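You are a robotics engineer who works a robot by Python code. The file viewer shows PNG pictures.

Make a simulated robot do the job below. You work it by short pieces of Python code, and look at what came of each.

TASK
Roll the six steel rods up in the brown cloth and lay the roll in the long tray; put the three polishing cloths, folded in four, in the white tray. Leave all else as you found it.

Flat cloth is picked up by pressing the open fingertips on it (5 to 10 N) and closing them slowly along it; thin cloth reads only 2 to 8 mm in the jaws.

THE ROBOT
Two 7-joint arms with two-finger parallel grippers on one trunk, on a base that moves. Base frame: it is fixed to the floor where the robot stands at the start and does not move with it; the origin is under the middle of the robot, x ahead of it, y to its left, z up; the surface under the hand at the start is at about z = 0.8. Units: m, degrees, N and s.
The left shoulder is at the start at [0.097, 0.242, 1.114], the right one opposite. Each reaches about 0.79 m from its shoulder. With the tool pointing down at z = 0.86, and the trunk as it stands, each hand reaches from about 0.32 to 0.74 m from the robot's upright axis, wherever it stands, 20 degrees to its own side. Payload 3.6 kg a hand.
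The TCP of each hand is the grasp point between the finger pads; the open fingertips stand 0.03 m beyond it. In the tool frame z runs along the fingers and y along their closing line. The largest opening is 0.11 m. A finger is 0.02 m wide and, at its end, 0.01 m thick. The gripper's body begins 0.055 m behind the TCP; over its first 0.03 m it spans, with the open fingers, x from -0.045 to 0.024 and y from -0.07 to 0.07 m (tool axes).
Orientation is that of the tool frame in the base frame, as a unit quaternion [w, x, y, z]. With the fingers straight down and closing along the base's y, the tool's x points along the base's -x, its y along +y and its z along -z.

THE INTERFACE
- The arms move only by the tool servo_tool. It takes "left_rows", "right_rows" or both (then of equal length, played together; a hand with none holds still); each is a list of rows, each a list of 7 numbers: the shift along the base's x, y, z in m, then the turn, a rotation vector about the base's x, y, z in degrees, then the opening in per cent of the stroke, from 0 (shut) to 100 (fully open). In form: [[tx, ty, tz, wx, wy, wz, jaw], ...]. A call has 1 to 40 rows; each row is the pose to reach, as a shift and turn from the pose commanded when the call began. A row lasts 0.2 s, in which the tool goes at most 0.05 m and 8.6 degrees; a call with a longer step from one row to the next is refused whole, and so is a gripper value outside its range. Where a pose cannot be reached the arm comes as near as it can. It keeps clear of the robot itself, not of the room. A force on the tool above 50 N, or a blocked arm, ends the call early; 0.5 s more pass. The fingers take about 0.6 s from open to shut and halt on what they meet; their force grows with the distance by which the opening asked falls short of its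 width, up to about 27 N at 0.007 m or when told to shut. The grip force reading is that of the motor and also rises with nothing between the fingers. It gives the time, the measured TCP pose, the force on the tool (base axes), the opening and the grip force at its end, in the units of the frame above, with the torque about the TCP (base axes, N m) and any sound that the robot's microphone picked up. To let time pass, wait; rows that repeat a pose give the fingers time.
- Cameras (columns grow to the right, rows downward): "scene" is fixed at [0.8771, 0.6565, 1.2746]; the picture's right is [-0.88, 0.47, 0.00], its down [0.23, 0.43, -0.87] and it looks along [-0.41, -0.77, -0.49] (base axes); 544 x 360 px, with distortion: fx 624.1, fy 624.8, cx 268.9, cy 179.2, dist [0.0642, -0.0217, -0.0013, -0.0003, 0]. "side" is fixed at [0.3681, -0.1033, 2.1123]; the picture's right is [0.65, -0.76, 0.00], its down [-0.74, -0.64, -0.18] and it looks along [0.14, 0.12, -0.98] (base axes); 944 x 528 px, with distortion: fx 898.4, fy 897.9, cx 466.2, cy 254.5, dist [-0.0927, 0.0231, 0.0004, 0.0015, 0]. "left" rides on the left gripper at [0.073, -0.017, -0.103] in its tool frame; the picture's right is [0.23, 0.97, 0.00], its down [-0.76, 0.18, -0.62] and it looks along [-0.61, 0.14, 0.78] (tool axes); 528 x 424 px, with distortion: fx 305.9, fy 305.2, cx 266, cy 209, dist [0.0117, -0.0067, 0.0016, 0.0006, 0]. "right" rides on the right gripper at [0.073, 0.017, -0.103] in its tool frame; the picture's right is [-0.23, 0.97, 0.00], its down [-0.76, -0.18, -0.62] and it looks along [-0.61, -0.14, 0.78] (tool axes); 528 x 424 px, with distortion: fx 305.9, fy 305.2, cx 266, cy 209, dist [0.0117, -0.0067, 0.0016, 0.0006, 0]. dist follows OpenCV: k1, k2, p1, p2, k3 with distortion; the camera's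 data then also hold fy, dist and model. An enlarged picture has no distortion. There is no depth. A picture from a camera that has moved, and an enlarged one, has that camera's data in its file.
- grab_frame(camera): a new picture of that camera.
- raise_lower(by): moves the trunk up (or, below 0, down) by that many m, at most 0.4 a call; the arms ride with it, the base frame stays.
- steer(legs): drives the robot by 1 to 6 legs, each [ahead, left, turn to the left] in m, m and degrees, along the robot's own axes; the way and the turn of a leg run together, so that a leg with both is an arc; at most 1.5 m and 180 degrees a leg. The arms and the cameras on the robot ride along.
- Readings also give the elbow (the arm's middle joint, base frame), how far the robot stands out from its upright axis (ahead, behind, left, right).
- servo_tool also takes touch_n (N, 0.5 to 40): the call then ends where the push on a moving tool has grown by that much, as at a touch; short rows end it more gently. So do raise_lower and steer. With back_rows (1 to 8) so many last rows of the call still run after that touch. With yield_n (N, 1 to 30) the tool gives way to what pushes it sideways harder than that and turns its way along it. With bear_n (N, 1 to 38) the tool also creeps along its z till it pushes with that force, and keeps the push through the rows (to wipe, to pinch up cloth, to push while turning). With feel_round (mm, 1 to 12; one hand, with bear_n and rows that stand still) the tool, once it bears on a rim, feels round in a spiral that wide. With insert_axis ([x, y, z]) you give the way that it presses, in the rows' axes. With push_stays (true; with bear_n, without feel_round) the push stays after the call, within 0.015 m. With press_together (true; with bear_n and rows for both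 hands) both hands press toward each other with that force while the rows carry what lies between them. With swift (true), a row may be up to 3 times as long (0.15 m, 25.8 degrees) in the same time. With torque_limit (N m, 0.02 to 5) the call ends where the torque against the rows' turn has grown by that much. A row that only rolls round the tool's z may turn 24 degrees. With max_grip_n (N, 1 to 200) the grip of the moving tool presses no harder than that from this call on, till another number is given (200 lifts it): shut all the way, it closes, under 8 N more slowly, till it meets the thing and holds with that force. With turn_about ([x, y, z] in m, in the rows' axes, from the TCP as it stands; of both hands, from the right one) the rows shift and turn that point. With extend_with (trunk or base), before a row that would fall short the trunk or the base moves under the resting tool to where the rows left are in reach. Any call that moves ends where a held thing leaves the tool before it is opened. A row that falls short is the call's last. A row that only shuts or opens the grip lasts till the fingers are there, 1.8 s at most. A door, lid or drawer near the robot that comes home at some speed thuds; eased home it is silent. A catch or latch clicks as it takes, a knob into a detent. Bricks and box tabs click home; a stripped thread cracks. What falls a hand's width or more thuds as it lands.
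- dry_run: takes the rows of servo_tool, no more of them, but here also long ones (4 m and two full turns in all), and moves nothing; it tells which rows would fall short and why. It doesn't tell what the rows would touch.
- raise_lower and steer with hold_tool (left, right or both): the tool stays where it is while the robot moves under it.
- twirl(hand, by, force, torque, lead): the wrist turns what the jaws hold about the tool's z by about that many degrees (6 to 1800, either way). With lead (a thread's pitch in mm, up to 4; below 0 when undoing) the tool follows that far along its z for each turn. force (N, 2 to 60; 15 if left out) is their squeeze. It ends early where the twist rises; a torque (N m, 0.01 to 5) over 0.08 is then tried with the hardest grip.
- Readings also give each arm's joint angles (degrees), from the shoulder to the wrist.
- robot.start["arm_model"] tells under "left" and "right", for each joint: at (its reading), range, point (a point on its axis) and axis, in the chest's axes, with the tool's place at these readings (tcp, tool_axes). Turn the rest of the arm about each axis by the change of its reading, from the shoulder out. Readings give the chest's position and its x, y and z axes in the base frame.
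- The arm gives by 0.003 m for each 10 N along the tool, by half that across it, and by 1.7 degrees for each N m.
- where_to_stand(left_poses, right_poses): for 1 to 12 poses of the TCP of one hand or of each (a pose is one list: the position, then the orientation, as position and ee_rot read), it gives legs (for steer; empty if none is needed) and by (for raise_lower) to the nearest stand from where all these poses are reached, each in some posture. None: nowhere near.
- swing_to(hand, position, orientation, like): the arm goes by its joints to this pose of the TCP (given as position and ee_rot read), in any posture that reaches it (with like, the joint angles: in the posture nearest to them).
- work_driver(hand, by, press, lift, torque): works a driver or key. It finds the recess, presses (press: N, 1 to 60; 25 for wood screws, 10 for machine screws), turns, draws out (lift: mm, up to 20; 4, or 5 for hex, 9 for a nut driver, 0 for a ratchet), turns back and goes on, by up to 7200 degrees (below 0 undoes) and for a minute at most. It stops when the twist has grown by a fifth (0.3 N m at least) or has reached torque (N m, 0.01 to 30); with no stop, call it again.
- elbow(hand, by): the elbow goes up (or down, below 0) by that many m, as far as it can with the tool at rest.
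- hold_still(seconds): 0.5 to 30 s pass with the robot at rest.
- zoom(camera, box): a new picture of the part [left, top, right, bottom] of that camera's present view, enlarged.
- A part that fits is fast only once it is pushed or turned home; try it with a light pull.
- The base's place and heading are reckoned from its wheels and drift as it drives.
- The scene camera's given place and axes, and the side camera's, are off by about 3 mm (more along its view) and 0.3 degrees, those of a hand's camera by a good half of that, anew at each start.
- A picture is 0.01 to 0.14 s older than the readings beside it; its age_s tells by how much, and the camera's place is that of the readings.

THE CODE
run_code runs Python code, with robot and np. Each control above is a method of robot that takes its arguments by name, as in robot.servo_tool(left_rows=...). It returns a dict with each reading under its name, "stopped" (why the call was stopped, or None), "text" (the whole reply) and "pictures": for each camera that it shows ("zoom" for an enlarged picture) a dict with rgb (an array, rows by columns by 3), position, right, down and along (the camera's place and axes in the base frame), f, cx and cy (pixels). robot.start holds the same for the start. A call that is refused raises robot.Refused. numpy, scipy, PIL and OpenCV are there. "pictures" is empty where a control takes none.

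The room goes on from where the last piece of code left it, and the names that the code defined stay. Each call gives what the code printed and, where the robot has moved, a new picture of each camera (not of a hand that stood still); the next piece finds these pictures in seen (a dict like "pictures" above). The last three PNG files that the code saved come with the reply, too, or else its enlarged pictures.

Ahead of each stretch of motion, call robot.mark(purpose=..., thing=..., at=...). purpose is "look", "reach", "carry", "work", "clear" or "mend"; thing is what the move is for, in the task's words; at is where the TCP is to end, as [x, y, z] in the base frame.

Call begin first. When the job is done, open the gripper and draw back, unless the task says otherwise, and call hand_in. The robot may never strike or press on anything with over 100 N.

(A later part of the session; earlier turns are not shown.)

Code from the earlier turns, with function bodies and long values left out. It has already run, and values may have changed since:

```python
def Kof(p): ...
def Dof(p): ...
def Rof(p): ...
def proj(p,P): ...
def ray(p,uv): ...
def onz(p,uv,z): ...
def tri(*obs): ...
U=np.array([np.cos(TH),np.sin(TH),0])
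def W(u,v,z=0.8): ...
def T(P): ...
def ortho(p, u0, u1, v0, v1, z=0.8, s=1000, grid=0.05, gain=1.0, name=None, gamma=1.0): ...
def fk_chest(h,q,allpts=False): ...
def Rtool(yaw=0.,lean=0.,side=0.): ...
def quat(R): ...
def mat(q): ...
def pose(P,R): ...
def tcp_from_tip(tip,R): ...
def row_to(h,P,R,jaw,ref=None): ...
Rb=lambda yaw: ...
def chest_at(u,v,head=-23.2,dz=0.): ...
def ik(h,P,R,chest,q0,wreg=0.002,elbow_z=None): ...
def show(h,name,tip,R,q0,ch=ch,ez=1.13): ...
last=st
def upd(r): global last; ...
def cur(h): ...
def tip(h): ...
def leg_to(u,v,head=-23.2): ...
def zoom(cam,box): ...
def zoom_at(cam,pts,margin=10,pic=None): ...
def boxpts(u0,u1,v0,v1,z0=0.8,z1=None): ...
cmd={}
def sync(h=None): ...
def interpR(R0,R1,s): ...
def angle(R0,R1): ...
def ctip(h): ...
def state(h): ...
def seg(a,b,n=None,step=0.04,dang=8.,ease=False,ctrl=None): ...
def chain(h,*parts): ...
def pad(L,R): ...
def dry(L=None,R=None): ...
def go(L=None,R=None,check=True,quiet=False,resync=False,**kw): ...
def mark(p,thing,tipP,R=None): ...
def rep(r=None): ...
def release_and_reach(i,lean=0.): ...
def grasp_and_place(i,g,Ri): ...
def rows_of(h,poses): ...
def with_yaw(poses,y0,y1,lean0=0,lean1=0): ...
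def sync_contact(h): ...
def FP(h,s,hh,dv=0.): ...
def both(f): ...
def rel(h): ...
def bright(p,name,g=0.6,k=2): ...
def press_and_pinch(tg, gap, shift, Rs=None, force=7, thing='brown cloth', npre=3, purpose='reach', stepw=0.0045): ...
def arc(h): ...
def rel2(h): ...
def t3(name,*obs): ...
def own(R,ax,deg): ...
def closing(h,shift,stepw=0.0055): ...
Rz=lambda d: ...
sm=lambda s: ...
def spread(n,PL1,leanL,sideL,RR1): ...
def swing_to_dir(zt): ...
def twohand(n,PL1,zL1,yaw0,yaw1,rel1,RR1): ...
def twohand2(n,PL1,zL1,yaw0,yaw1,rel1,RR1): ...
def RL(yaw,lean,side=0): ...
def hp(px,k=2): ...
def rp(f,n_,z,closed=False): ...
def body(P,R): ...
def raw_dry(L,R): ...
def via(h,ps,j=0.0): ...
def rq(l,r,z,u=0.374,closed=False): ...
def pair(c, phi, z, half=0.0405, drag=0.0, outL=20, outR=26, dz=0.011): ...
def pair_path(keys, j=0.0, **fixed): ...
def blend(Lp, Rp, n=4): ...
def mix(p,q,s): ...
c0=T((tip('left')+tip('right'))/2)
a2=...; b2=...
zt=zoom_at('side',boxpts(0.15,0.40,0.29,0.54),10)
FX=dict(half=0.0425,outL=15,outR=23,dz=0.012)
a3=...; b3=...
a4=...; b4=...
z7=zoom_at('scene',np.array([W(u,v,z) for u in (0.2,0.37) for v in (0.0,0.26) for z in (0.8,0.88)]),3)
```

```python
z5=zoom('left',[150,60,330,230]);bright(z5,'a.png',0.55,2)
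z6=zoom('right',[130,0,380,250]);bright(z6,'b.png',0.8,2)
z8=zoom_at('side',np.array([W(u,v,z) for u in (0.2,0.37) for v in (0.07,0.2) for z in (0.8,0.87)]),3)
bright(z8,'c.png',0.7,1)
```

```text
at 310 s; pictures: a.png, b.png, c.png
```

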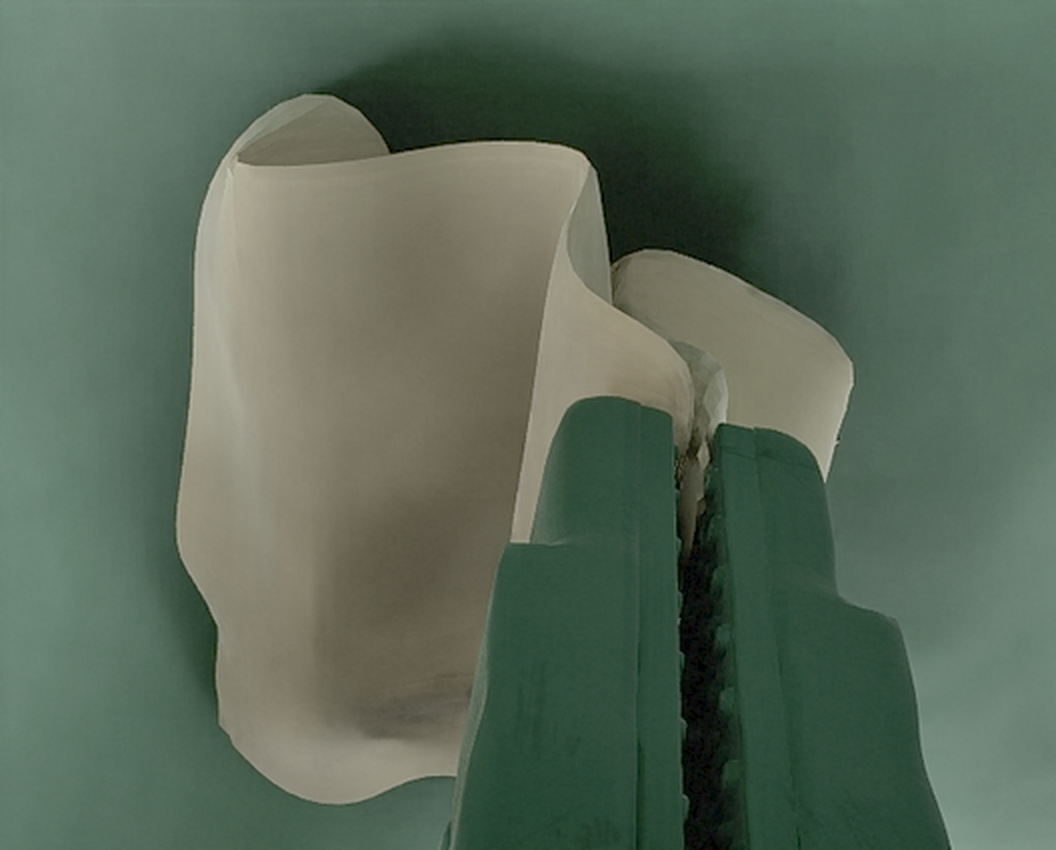

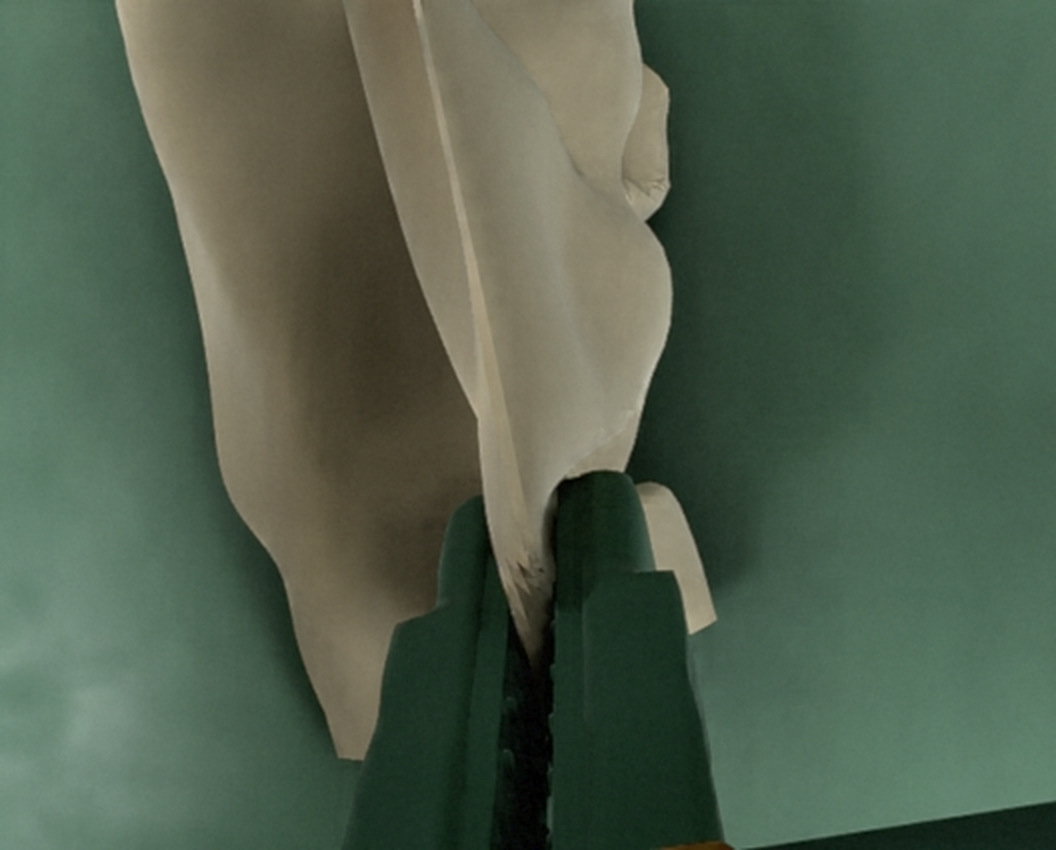

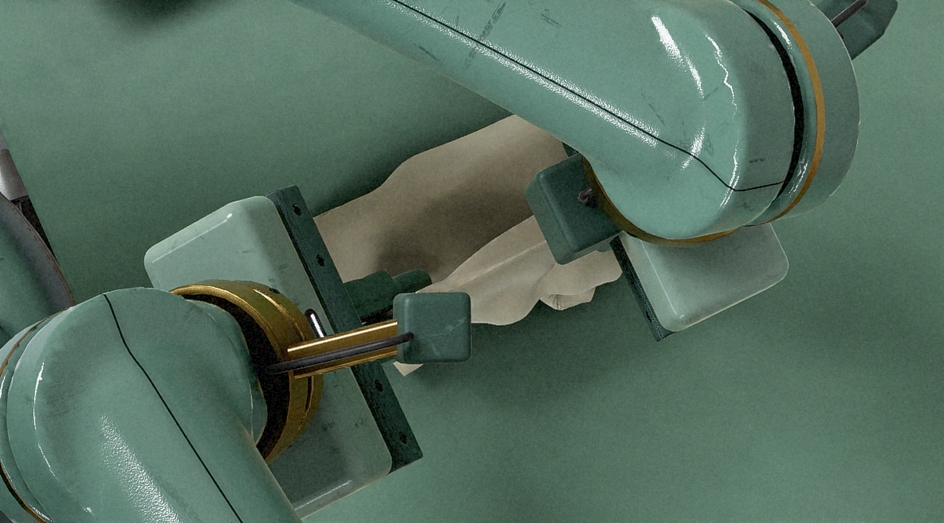

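```python
keys=[(0.295,0.128,0,0.842,0,0),(0.285,0.135,3,0.955,0,4),(0.21,0.28,48,0.98,-6,8),(0.135,0.405,86,0.962,-15,7),(0.13,0.42,90,0.93,-19,3)]
a5,b5=pair_path(keys,**FX)
print(dry(a5,b5))
a6,b6=pair_path([(0.13,0.42,90,0.93,-19,0),(0.24,0.42,90,0.895,-24,4),(0.285,0.42,90,0.858,-27,3),(0.305,0.42,90,0.83,-27,3)],**FX)
print(dry(a5+a6,b5+b6))
```

```text
every row is in reach
every row is in reach
at 310 s; pictures: scene, side
```

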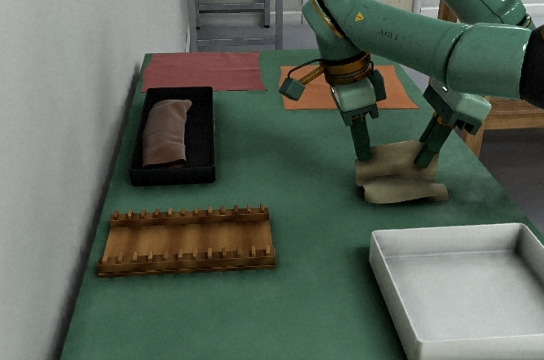

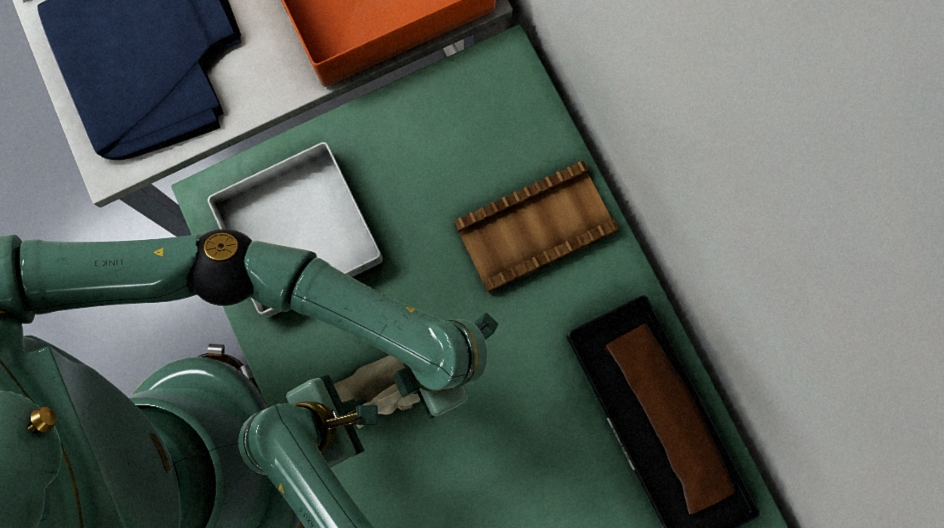

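```python
mark('carry','polishing cloth (cream): to the white tray',a5[-1][0],a5[-1][1])
go(a5,b5)
z8=zoom_at('side',np.array([W(u,v,z) for u in (0.05,0.25) for v in (0.32,0.52) for z in (0.8,0.95)]),3)
bright(z8,'c.png',0.7,1)
```

```text
t 315.4 stopped: None
  left tip [0.1321 0.4621 0.9356] F [ 0.4 -2.   0.4] w 0.0029 gf 27.6 q [ 105   76  -89  130  152 -110    3] el [0.01 0.74 1.12]
  right tip [0.129  0.3773 0.9244] F [ 1.2  1.7 -1.7] w 0.0039 gf 26.4 q [103  -3 -91  97 -96  74 -10] el [0.22 0.   1.12]
at 316 s; pictures: scene, right, left, side, c.png
```

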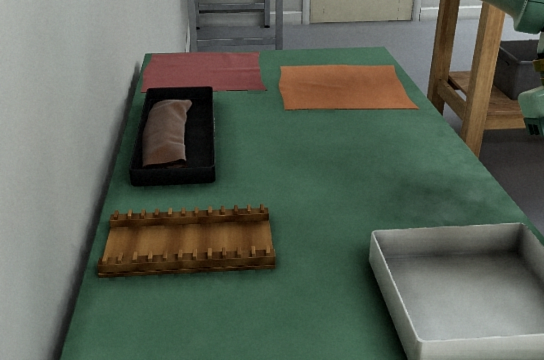

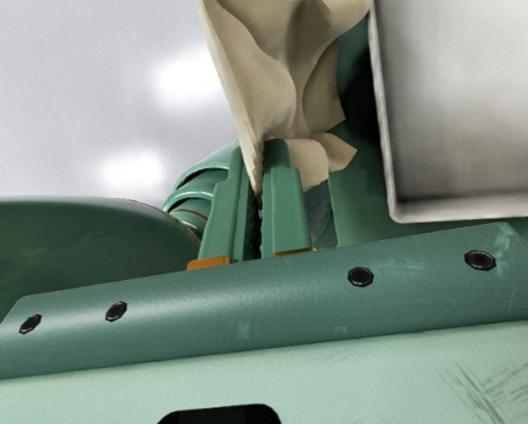

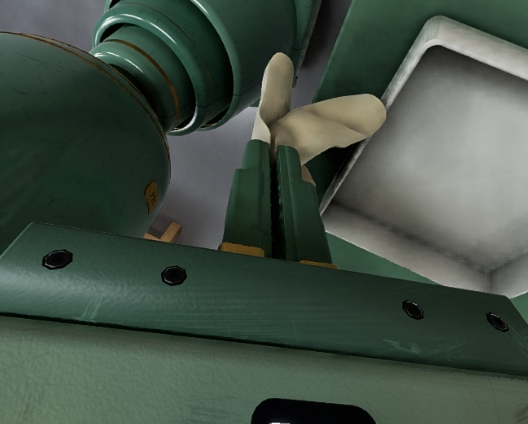

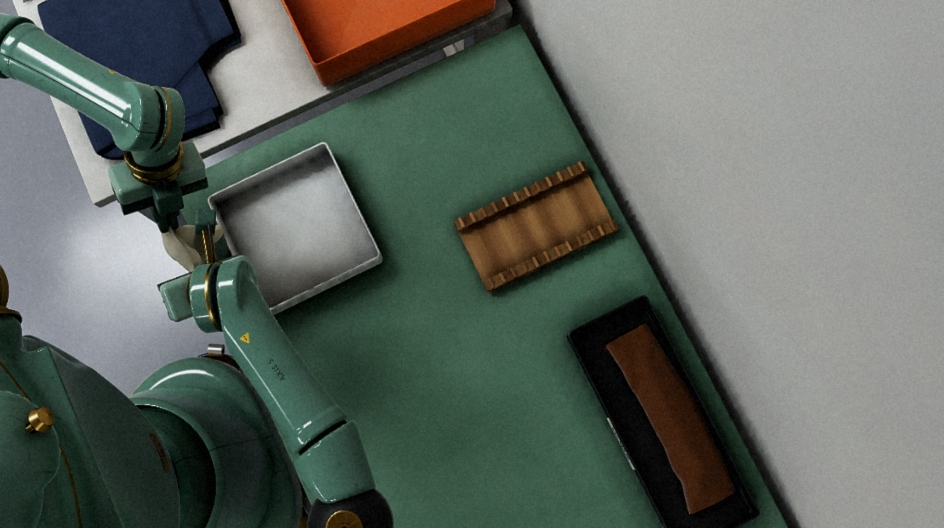

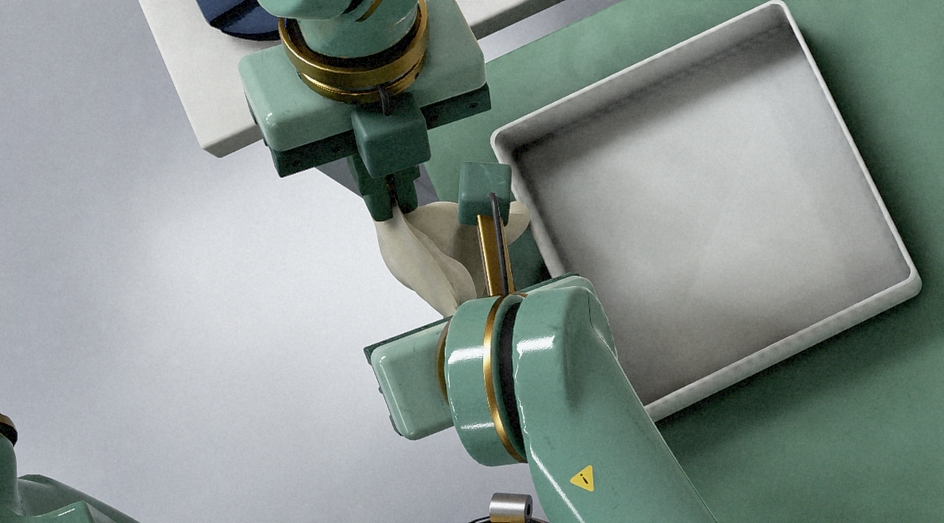

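```python
z5=zoom('left',[240,40,420,200]);bright(z5,'a.png',0.6,2)
z6=zoom('right',[190,0,420,220]);bright(z6,'b.png',0.8,2)
pl=seen['left']
t3('lobe',(pl,(385,110)),(z8,(528,212)))
t3('lobe2',(pl,(372,96)),(z8,(520,203)))
```

```text
lobe [0.1817 0.4556 0.8354] [0.003 0.003]
lobe2 [0.1742 0.4618 0.8333] [0.0023 0.0023]
at 316 s; pictures: a.png, b.png
```

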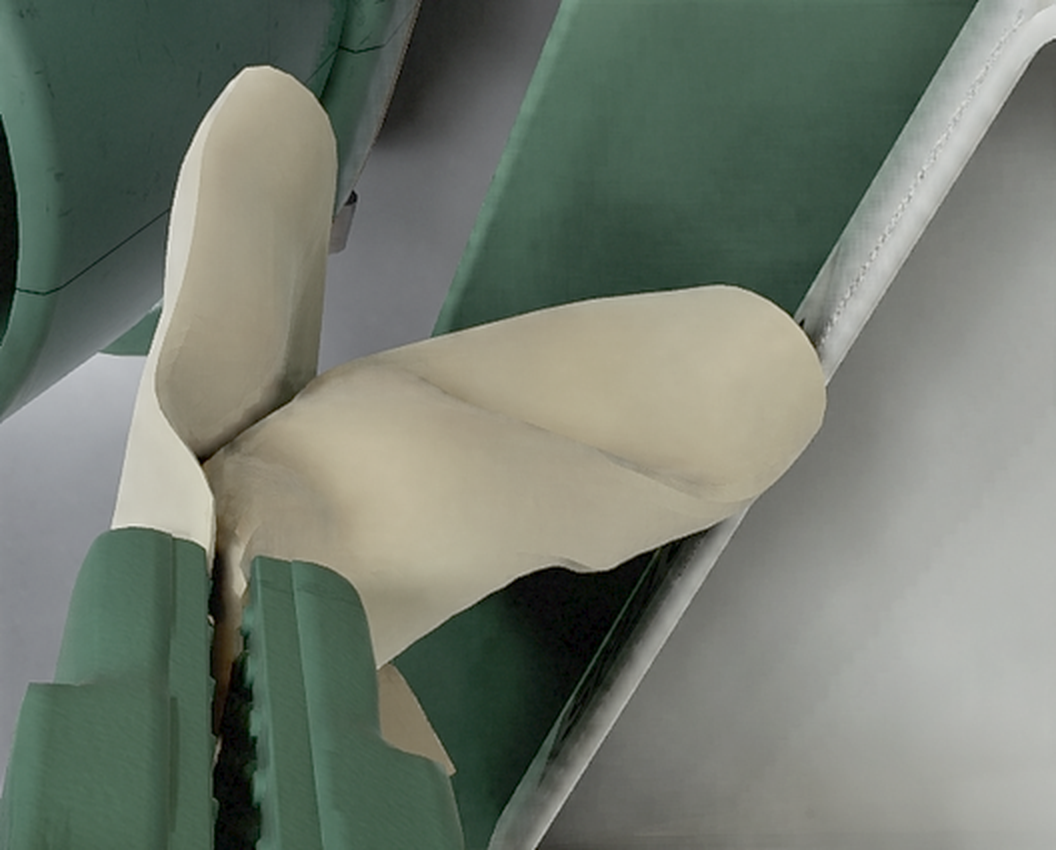

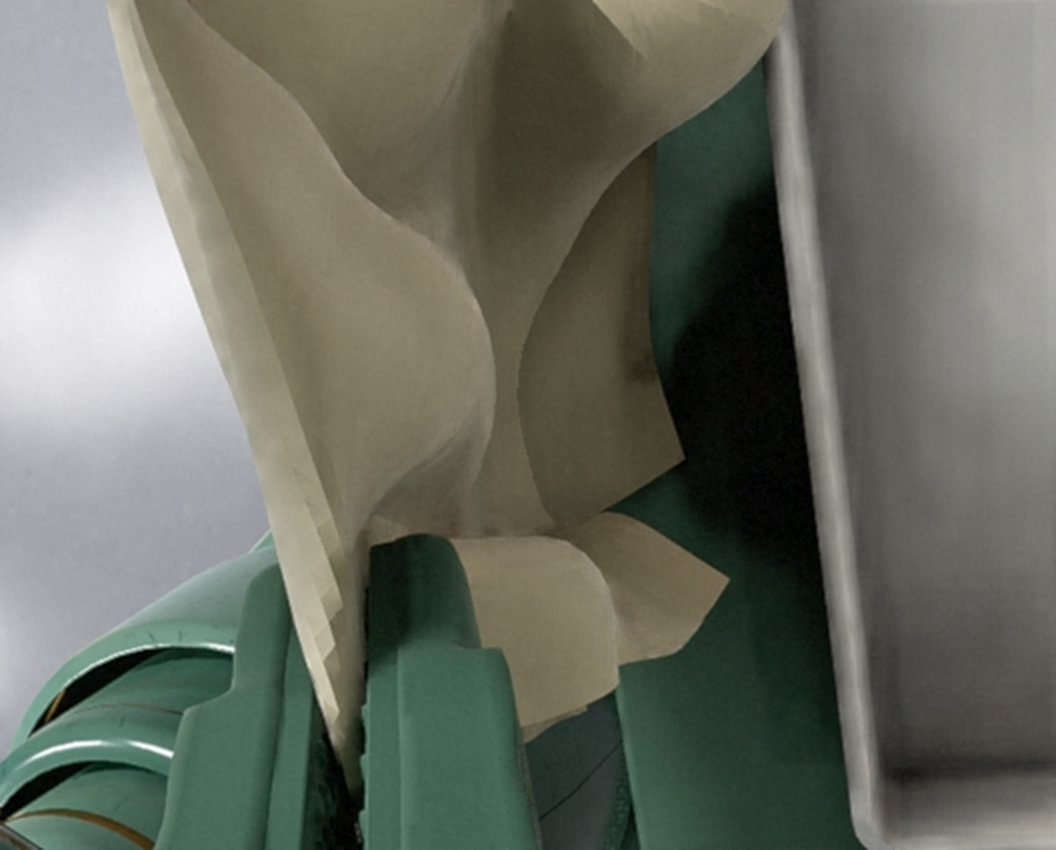

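```python
a6,b6=pair_path([(0.13,0.42,90,0.93,-19,0),(0.175,0.409,90,0.912,-22,2),(0.24,0.408,90,0.892,-25,3),(0.285,0.413,90,0.856,-28,3),(0.306,0.416,90,0.828,-28,3)],**FX)
print(dry(a6,b6))
for p in (a6[-1],b6[-1]):
    b=body(*p[:2]);print(np.round(b[np.argsort(b[:,2])[:2]],3))
mark('carry','polishing cloth (cream): lay it in the white tray',a6[-1][0],a6[-1][1])
go(a6,b6)
z7=zoom_at('scene',np.array([W(u,v,z) for u in (0.2,0.38) for v in (0.32,0.51) for z in (0.8,0.87)]),3)
bright(z7,'c.png',1.0,2)
zt=zoom_at('side',boxpts(0.15,0.40,0.29,0.54),10)
ortho(zt,0.15,0.40,0.29,0.54,z=0.81,s=2600,name='a.png',grid=0.02)
```

```text
every row is in reach
[[0.406 0.504 0.867]
 [0.415 0.437 0.883]]
[[0.393 0.299 0.843]
 [0.406 0.362 0.867]]
t 318.4 stopped: None
  left tip [0.3097 0.4571 0.8327] F [ 0.6 -3.3  0.9] w 0.0029 gf 26.8 q [  92   43  -91   74  152 -118  -16] el [0.15 0.63 1.07]
  right tip [0.3036 0.3727 0.8229] F [ 2.3  2.8 -0.4] w 0.004 gf 26.8 q [ 89 -23 -90  20 -95 102 -76] el [0.18 0.11 1.06]
at 318 s; pictures: scene, right, left, side, c.png, a.png
```

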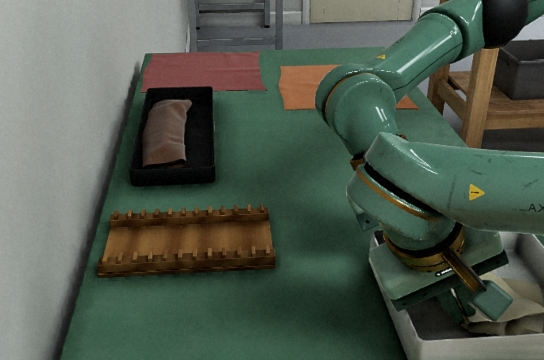

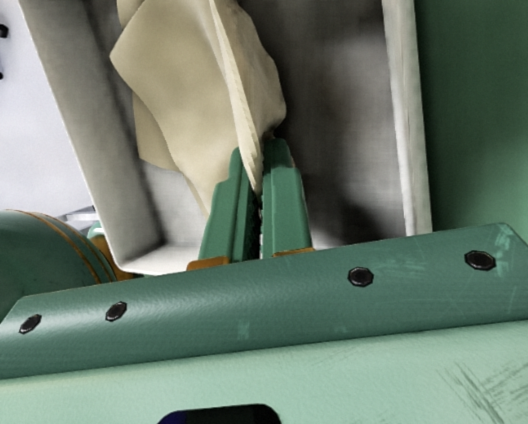

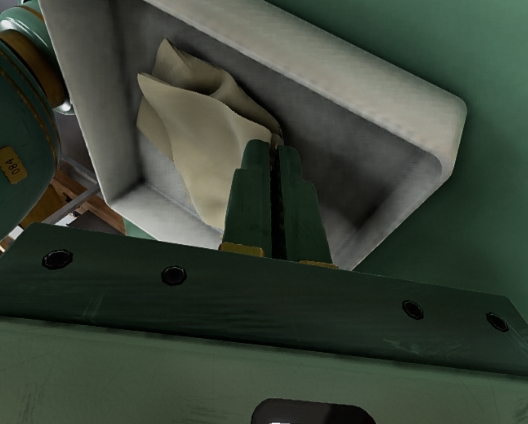

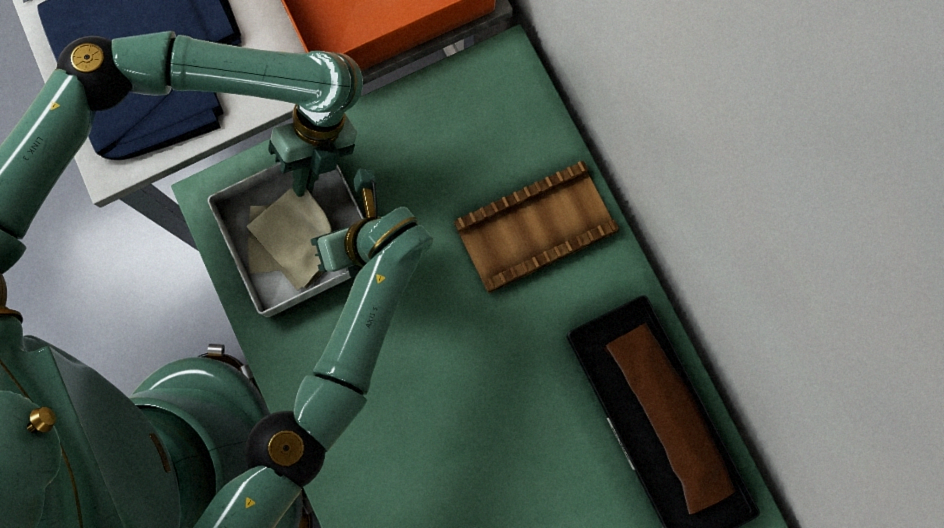

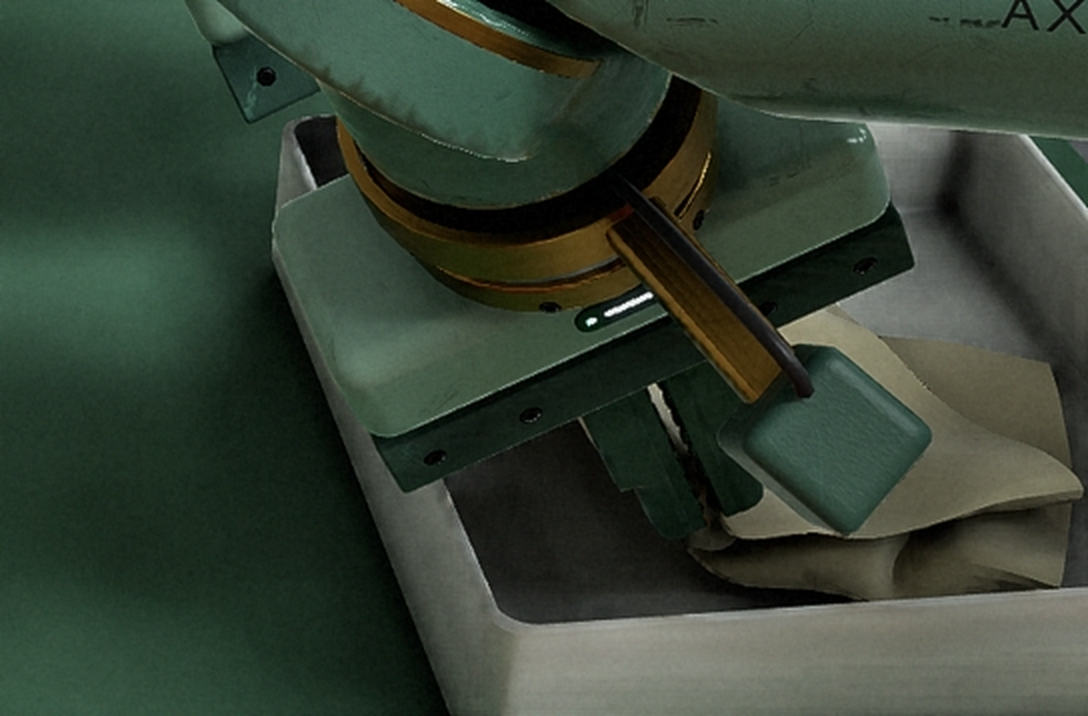

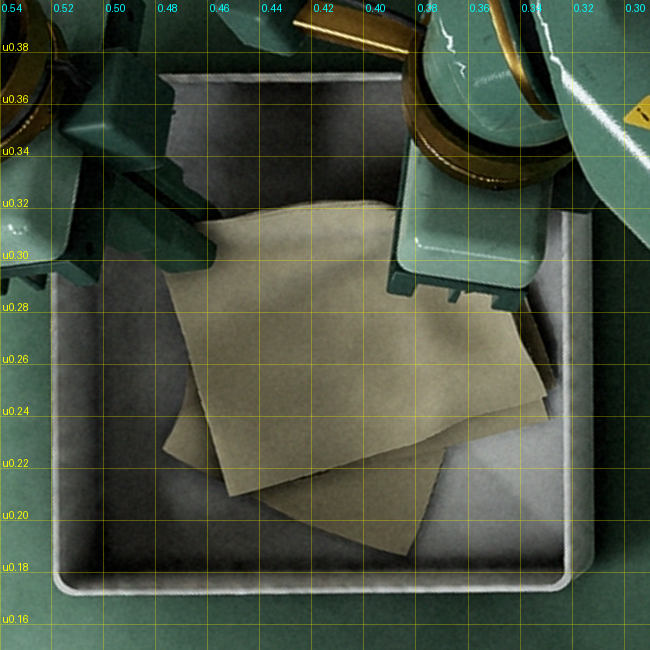

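```python
FX['half']=0.042
keys=[(0.306,0.416,90,0.828,-28,0),(0.283,0.413,90,0.90,-16,3),(0.275,0.385,80,0.98,-4,3),(0.283,0.23,42,0.985,0,7),(0.283,0.06,2,0.955,9,7),(0.283,0.05,0,0.935,14,2),(0.283,0.11,0,0.893,21,3),(0.283,0.165,0,0.85,26,3),(0.283,0.19,0,0.826,27,3)]
a7,b7=pair_path(keys,**FX)
print(len(a7),dry(a7,b7))
for p in (a7[-1],b7[-1]):
    b=body(*p[:2]);print(np.round(b[np.argsort(b[:,2])[:2]],3))
```

```text
31 every row is in reach
[[0.37  0.29  0.867]
 [0.304 0.298 0.883]]
[[0.166 0.277 0.843]
 [0.23  0.289 0.867]]
at 318 s; pictures: scene, side
```

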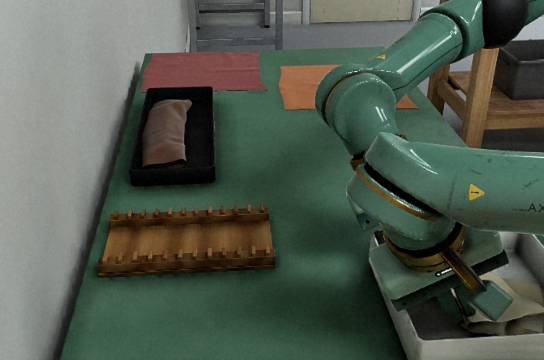

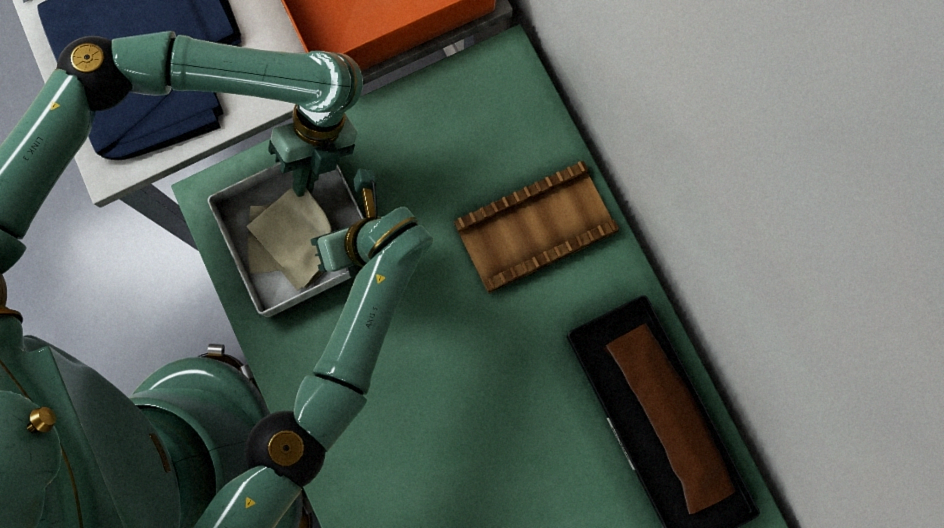

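```python
mark('mend','polishing cloth (cream): back to the table to fold it anew',a7[-1][0],a7[-1][1])
go(a7,b7)
z7=zoom_at('scene',np.array([W(u,v,z) for u in (0.2,0.37) for v in (0.03,0.23) for z in (0.8,0.87)]),3)
bright(z7,'c.png',0.9,2)
zb=zoom_at('side',boxpts(0.17,0.39,0.0,0.26),10)
ortho(zb,0.17,0.39,0.0,0.26,z=0.81,s=3000,name='a.png',grid=0.02)
```

```text
t 325.1 stopped: None
  left tip [0.3252 0.1918 0.8315] F [-0.3 -0.3  0.3] w 0.0029 gf 27.5 q [  74   15  -62   76  121 -108  -95] el [0.18 0.5  0.98]
  right tip [0.2425 0.1865 0.8207] F [-0.3 -0.6 -0.4] w 0.0039 gf 26.7 q [ 106   -7 -115  102 -145  119   66] el [0.21 0.03 1.13]
at 325 s; pictures: scene, right, left, side, c.png, a.png
```

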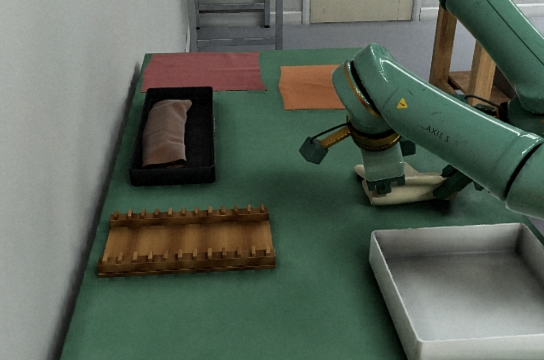

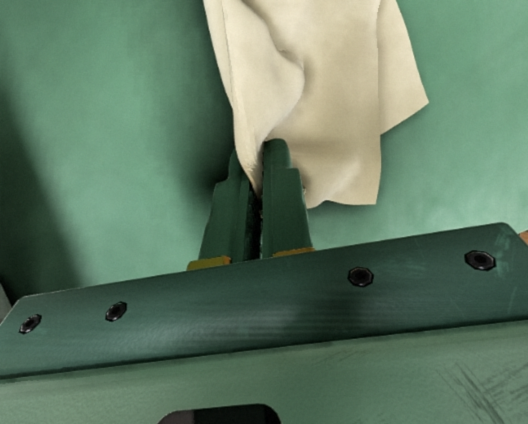

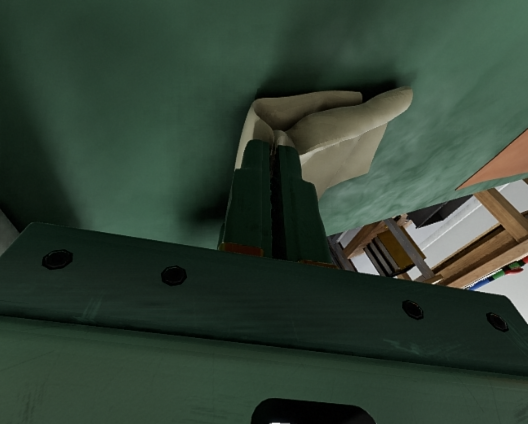

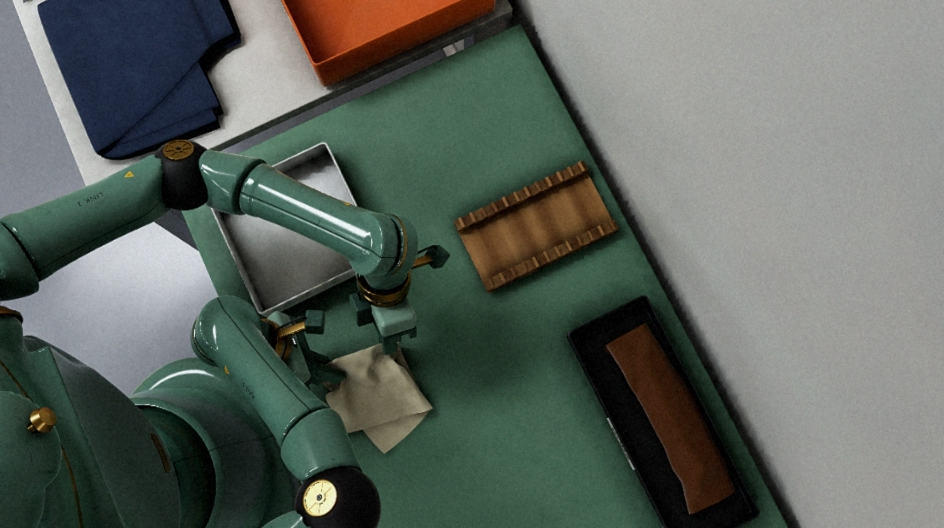

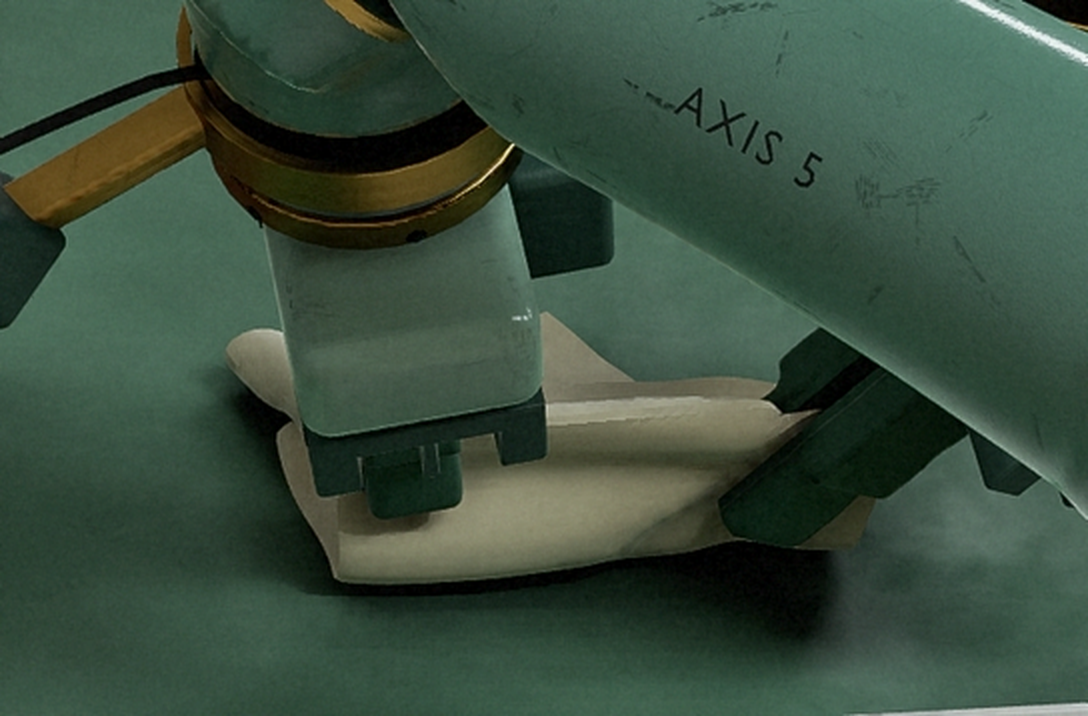

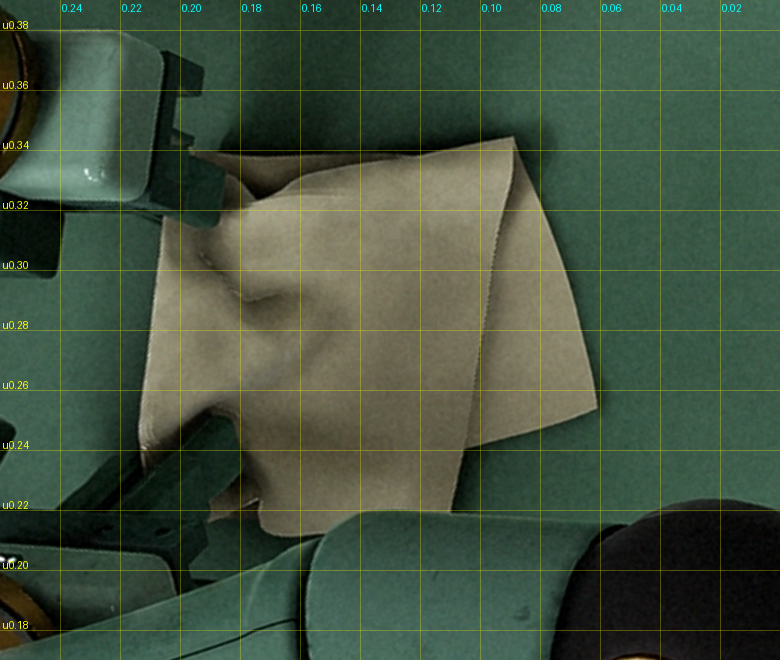

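```python
def release_rows(h,w=0.018,back=0.03):
    P0,R0,_=state(h);yax=R0[:,1]*np.sign(R0[2,1]);d=R0[:,2]
    return chain(h,((P0+yax*(w/2-0.002),R0,w),dict(n=2)),((P0+yax*(w/2-0.002)-d*back,R0,w+0.002),dict(n=2)))
RLa=Rtool(270,0,10)
Lp=release_rows('left');Rp=release_rows('right',back=0.045)
Lp+=seg(Lp[-1],(W(0.335,0.10,0.85),RLa,0.028),n=15,ease=True,ctrl=[W(0.345,0.215,0.90),W(0.335,0.11,0.90)])
Rp+=seg(Rp[-1],(W(0.29,-0.07,0.90),Rtool(-90,0,-10),0.028),n=15,ease=True,ctrl=[W(0.19,0.19,0.93),W(0.22,-0.03,0.93)])
print(dry(Lp,Rp))
mark('reach','polishing cloth (cream): end of the first fold',Lp[-1][0],RLa)
go(Lp,Rp)
z7=zoom_at('scene',np.array([W(u,v,z) for u in (0.2,0.37) for v in (0.03,0.23) for z in (0.8,0.87)]),3)
bright(z7,'c.png',0.9,2)
z5=zoom('left',[130,0,400,230]);bright(z5,'a.png',0.6,2)
```

```text
every row is in reach
t 329.6 stopped: None
  left tip [0.3353 0.0993 0.8493] F [ 0.3 -0.3  0.4] w 0.0268 gf 0.0 q [ 93  -3 -86  69 113 -97  10] el [0.21 0.4  1.07]
  right tip [ 0.2911 -0.0704  0.9005] F [ 0.4 -0.2 -0.5] w 0.0268 gf 0.0 q [ 120   61 -112  111 -103   88  -69] el [ 0.08 -0.3   1.16]
at 330 s; pictures: scene, right, left, side, c.png, a.png
```

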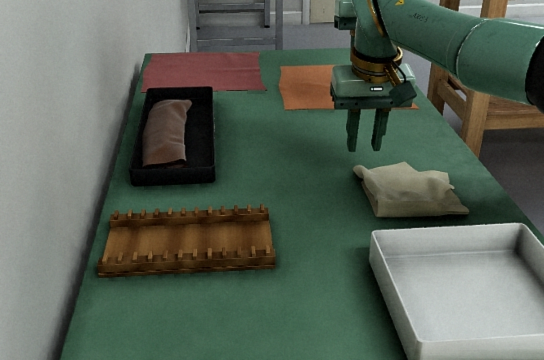

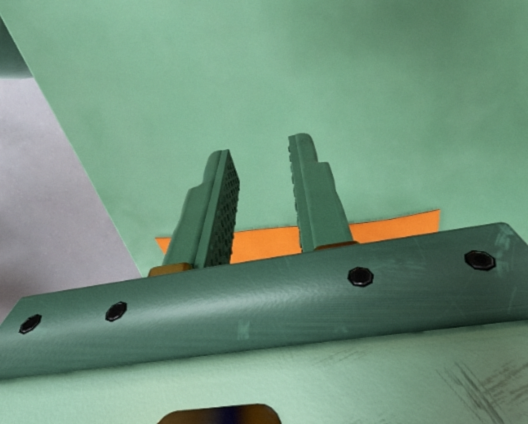

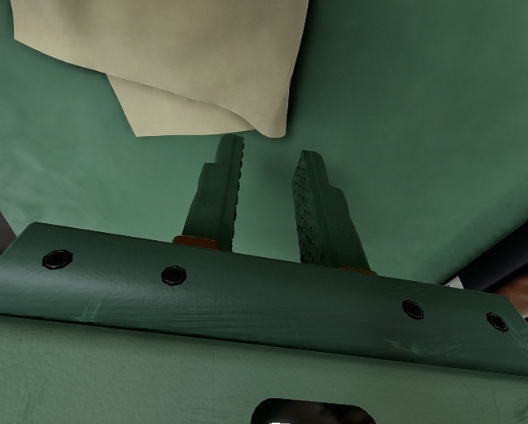

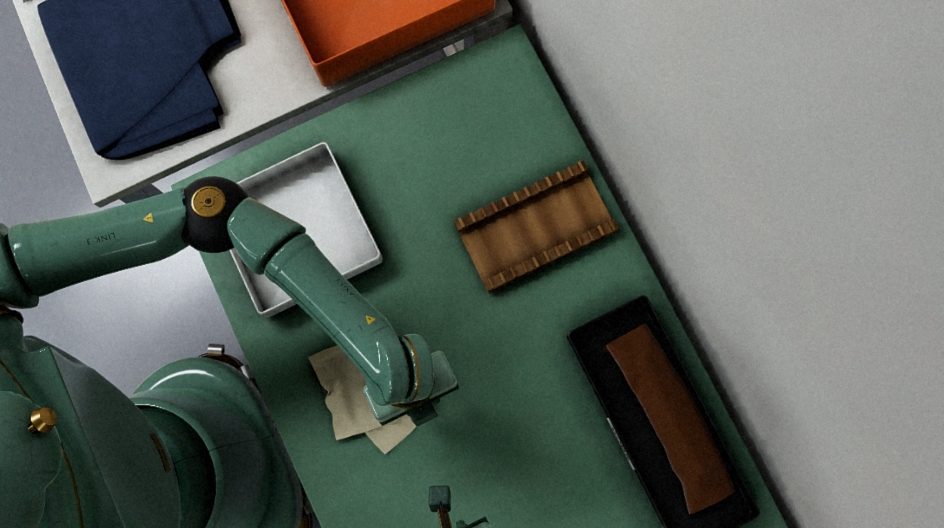

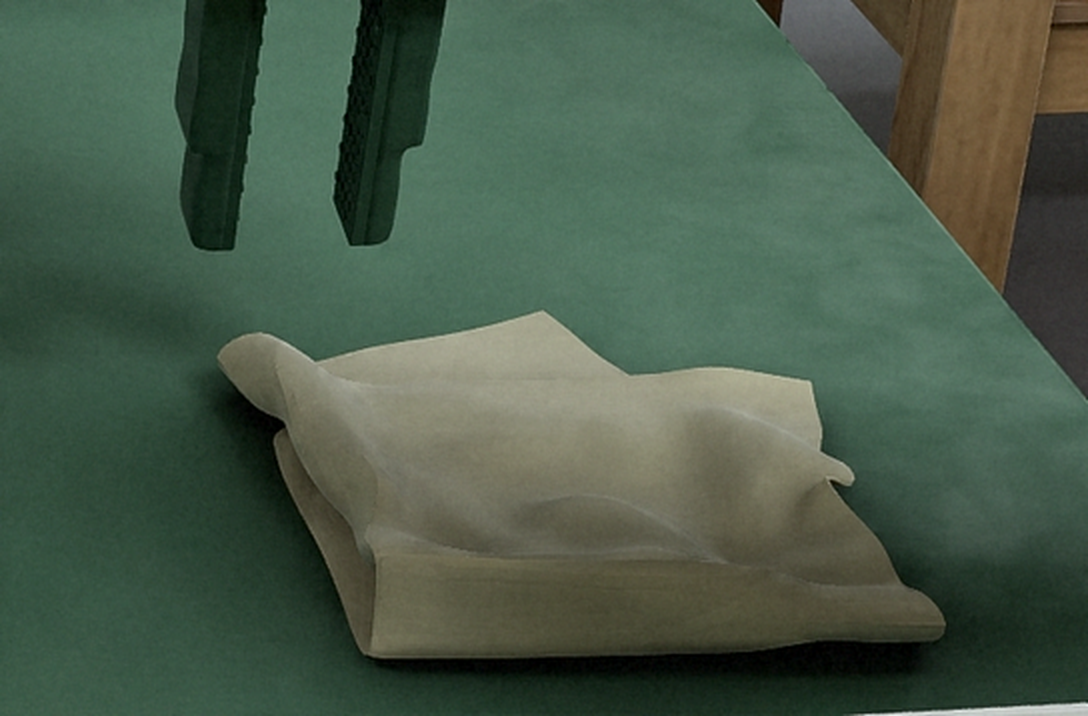

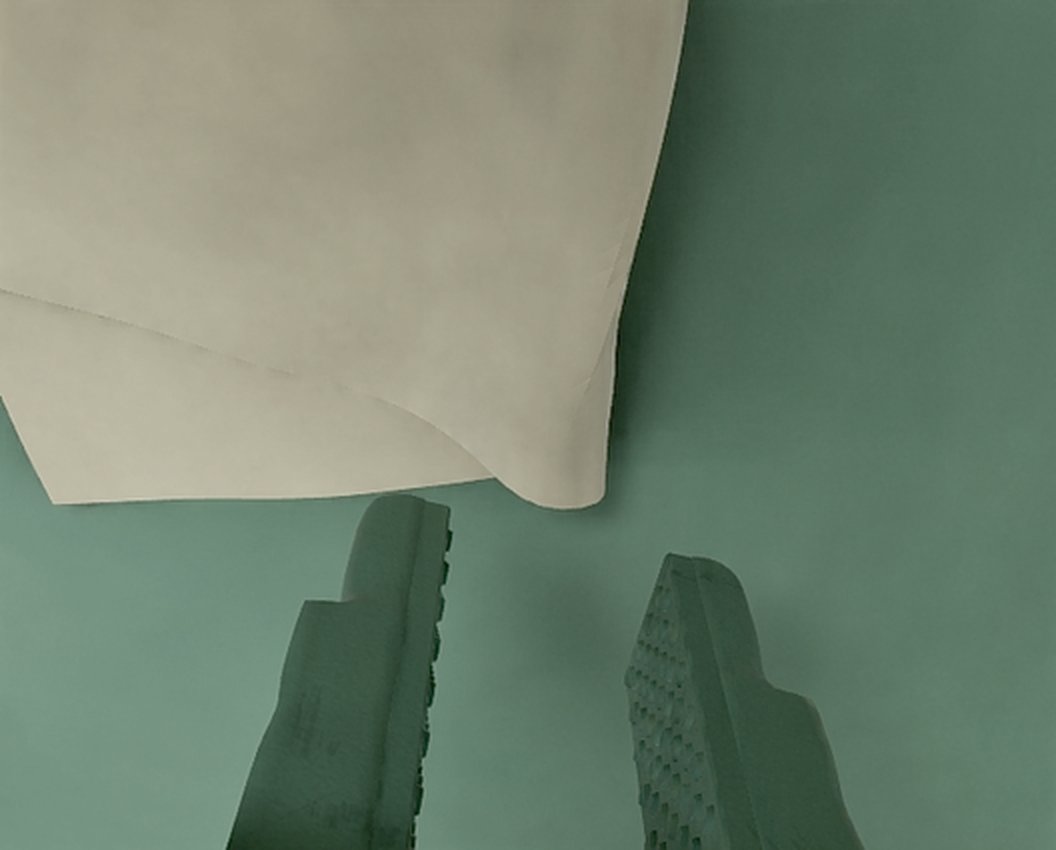

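```python
t3('A tip',(z5,hp((603,497))),(z7,hp((219,355))))
t3('A top',(z5,hp((560,508))),(z7,hp((258,334))))
t3('inner corner',(z5,hp((54,502))),(z7,hp((543,312))))
pl=robot.grab_frame(camera='left')['pictures']['left']
print('outer corner',T(onz(pl,(14,39),0.806)),'B',T(onz(z7,hp((275,440)),0.806)),'C low',T(onz(z7,hp((365,652)),0.803)))
print(T(onz(z5,hp((618,320)),0.815)))
```

```text
A tip [0.3457 0.0936 0.8129] [0.0022 0.0022]
A top [0.3376 0.0953 0.8199] [0.0032 0.0032]
inner corner [0.2532 0.0598 0.802 ] [0.0024 0.0024]
outer corner [0.2013 0.1084 0.806 ] B [0.3365 0.128  0.806 ] C low [0.3357 0.2199 0.803 ]
[0.3414 0.1221 0.815 ]
at 330 s; pictures: none, as the robot has not moved
```

```python
RLa=Rtool(272,0,4)
press_and_pinch({'left':W(0.335,0.106,0.803)},0.032,{'left':U*0.0135},Rs={'left':RLa},force=5.5,thing='polishing cloth (cream): end of the first fold',npre=4,stepw=0.0058)
z7=zoom_at('scene',np.array([W(u,v,z) for u in (0.2,0.37) for v in (0.03,0.23) for z in (0.8,0.87)]),3)
bright(z7,'c.png',0.9,2)
z5=zoom('left',[130,0,400,230]);bright(z5,'a.png',0.6,2)
```

```text
t 332.3 stopped: None
  left tip [0.3354 0.1056 0.8013] F [0.6 0.1 6.2] w 0.0329 gf 0.2 q [ 90  -7 -90  62 110 -98  11] el [0.21 0.38 1.05]
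  right tip [ 0.291  -0.0702  0.9005] F [ 0.3  0.  -0.4] w 0.0268 gf 0.0 q [ 120   61 -112  111 -103   88  -69] el [ 0.08 -0.3   1.16]
t 333.9 stopped: None
  left tip [0.3488 0.1053 0.8013] F [-0.6 -0.4  4.2] w 0.0027 gf 11.8 q [ 90  -8 -90  57 110 -98   7] el [0.2  0.37 1.05]
  right tip [ 0.2909 -0.0702  0.9007] F [ 0.   0.  -0.5] w 0.0268 gf 0.0 q [ 120   61 -112  111 -103   88  -69] el [ 0.08 -0.3   1.16]
at 334 s; pictures: scene, left, side, c.png, a.png
```

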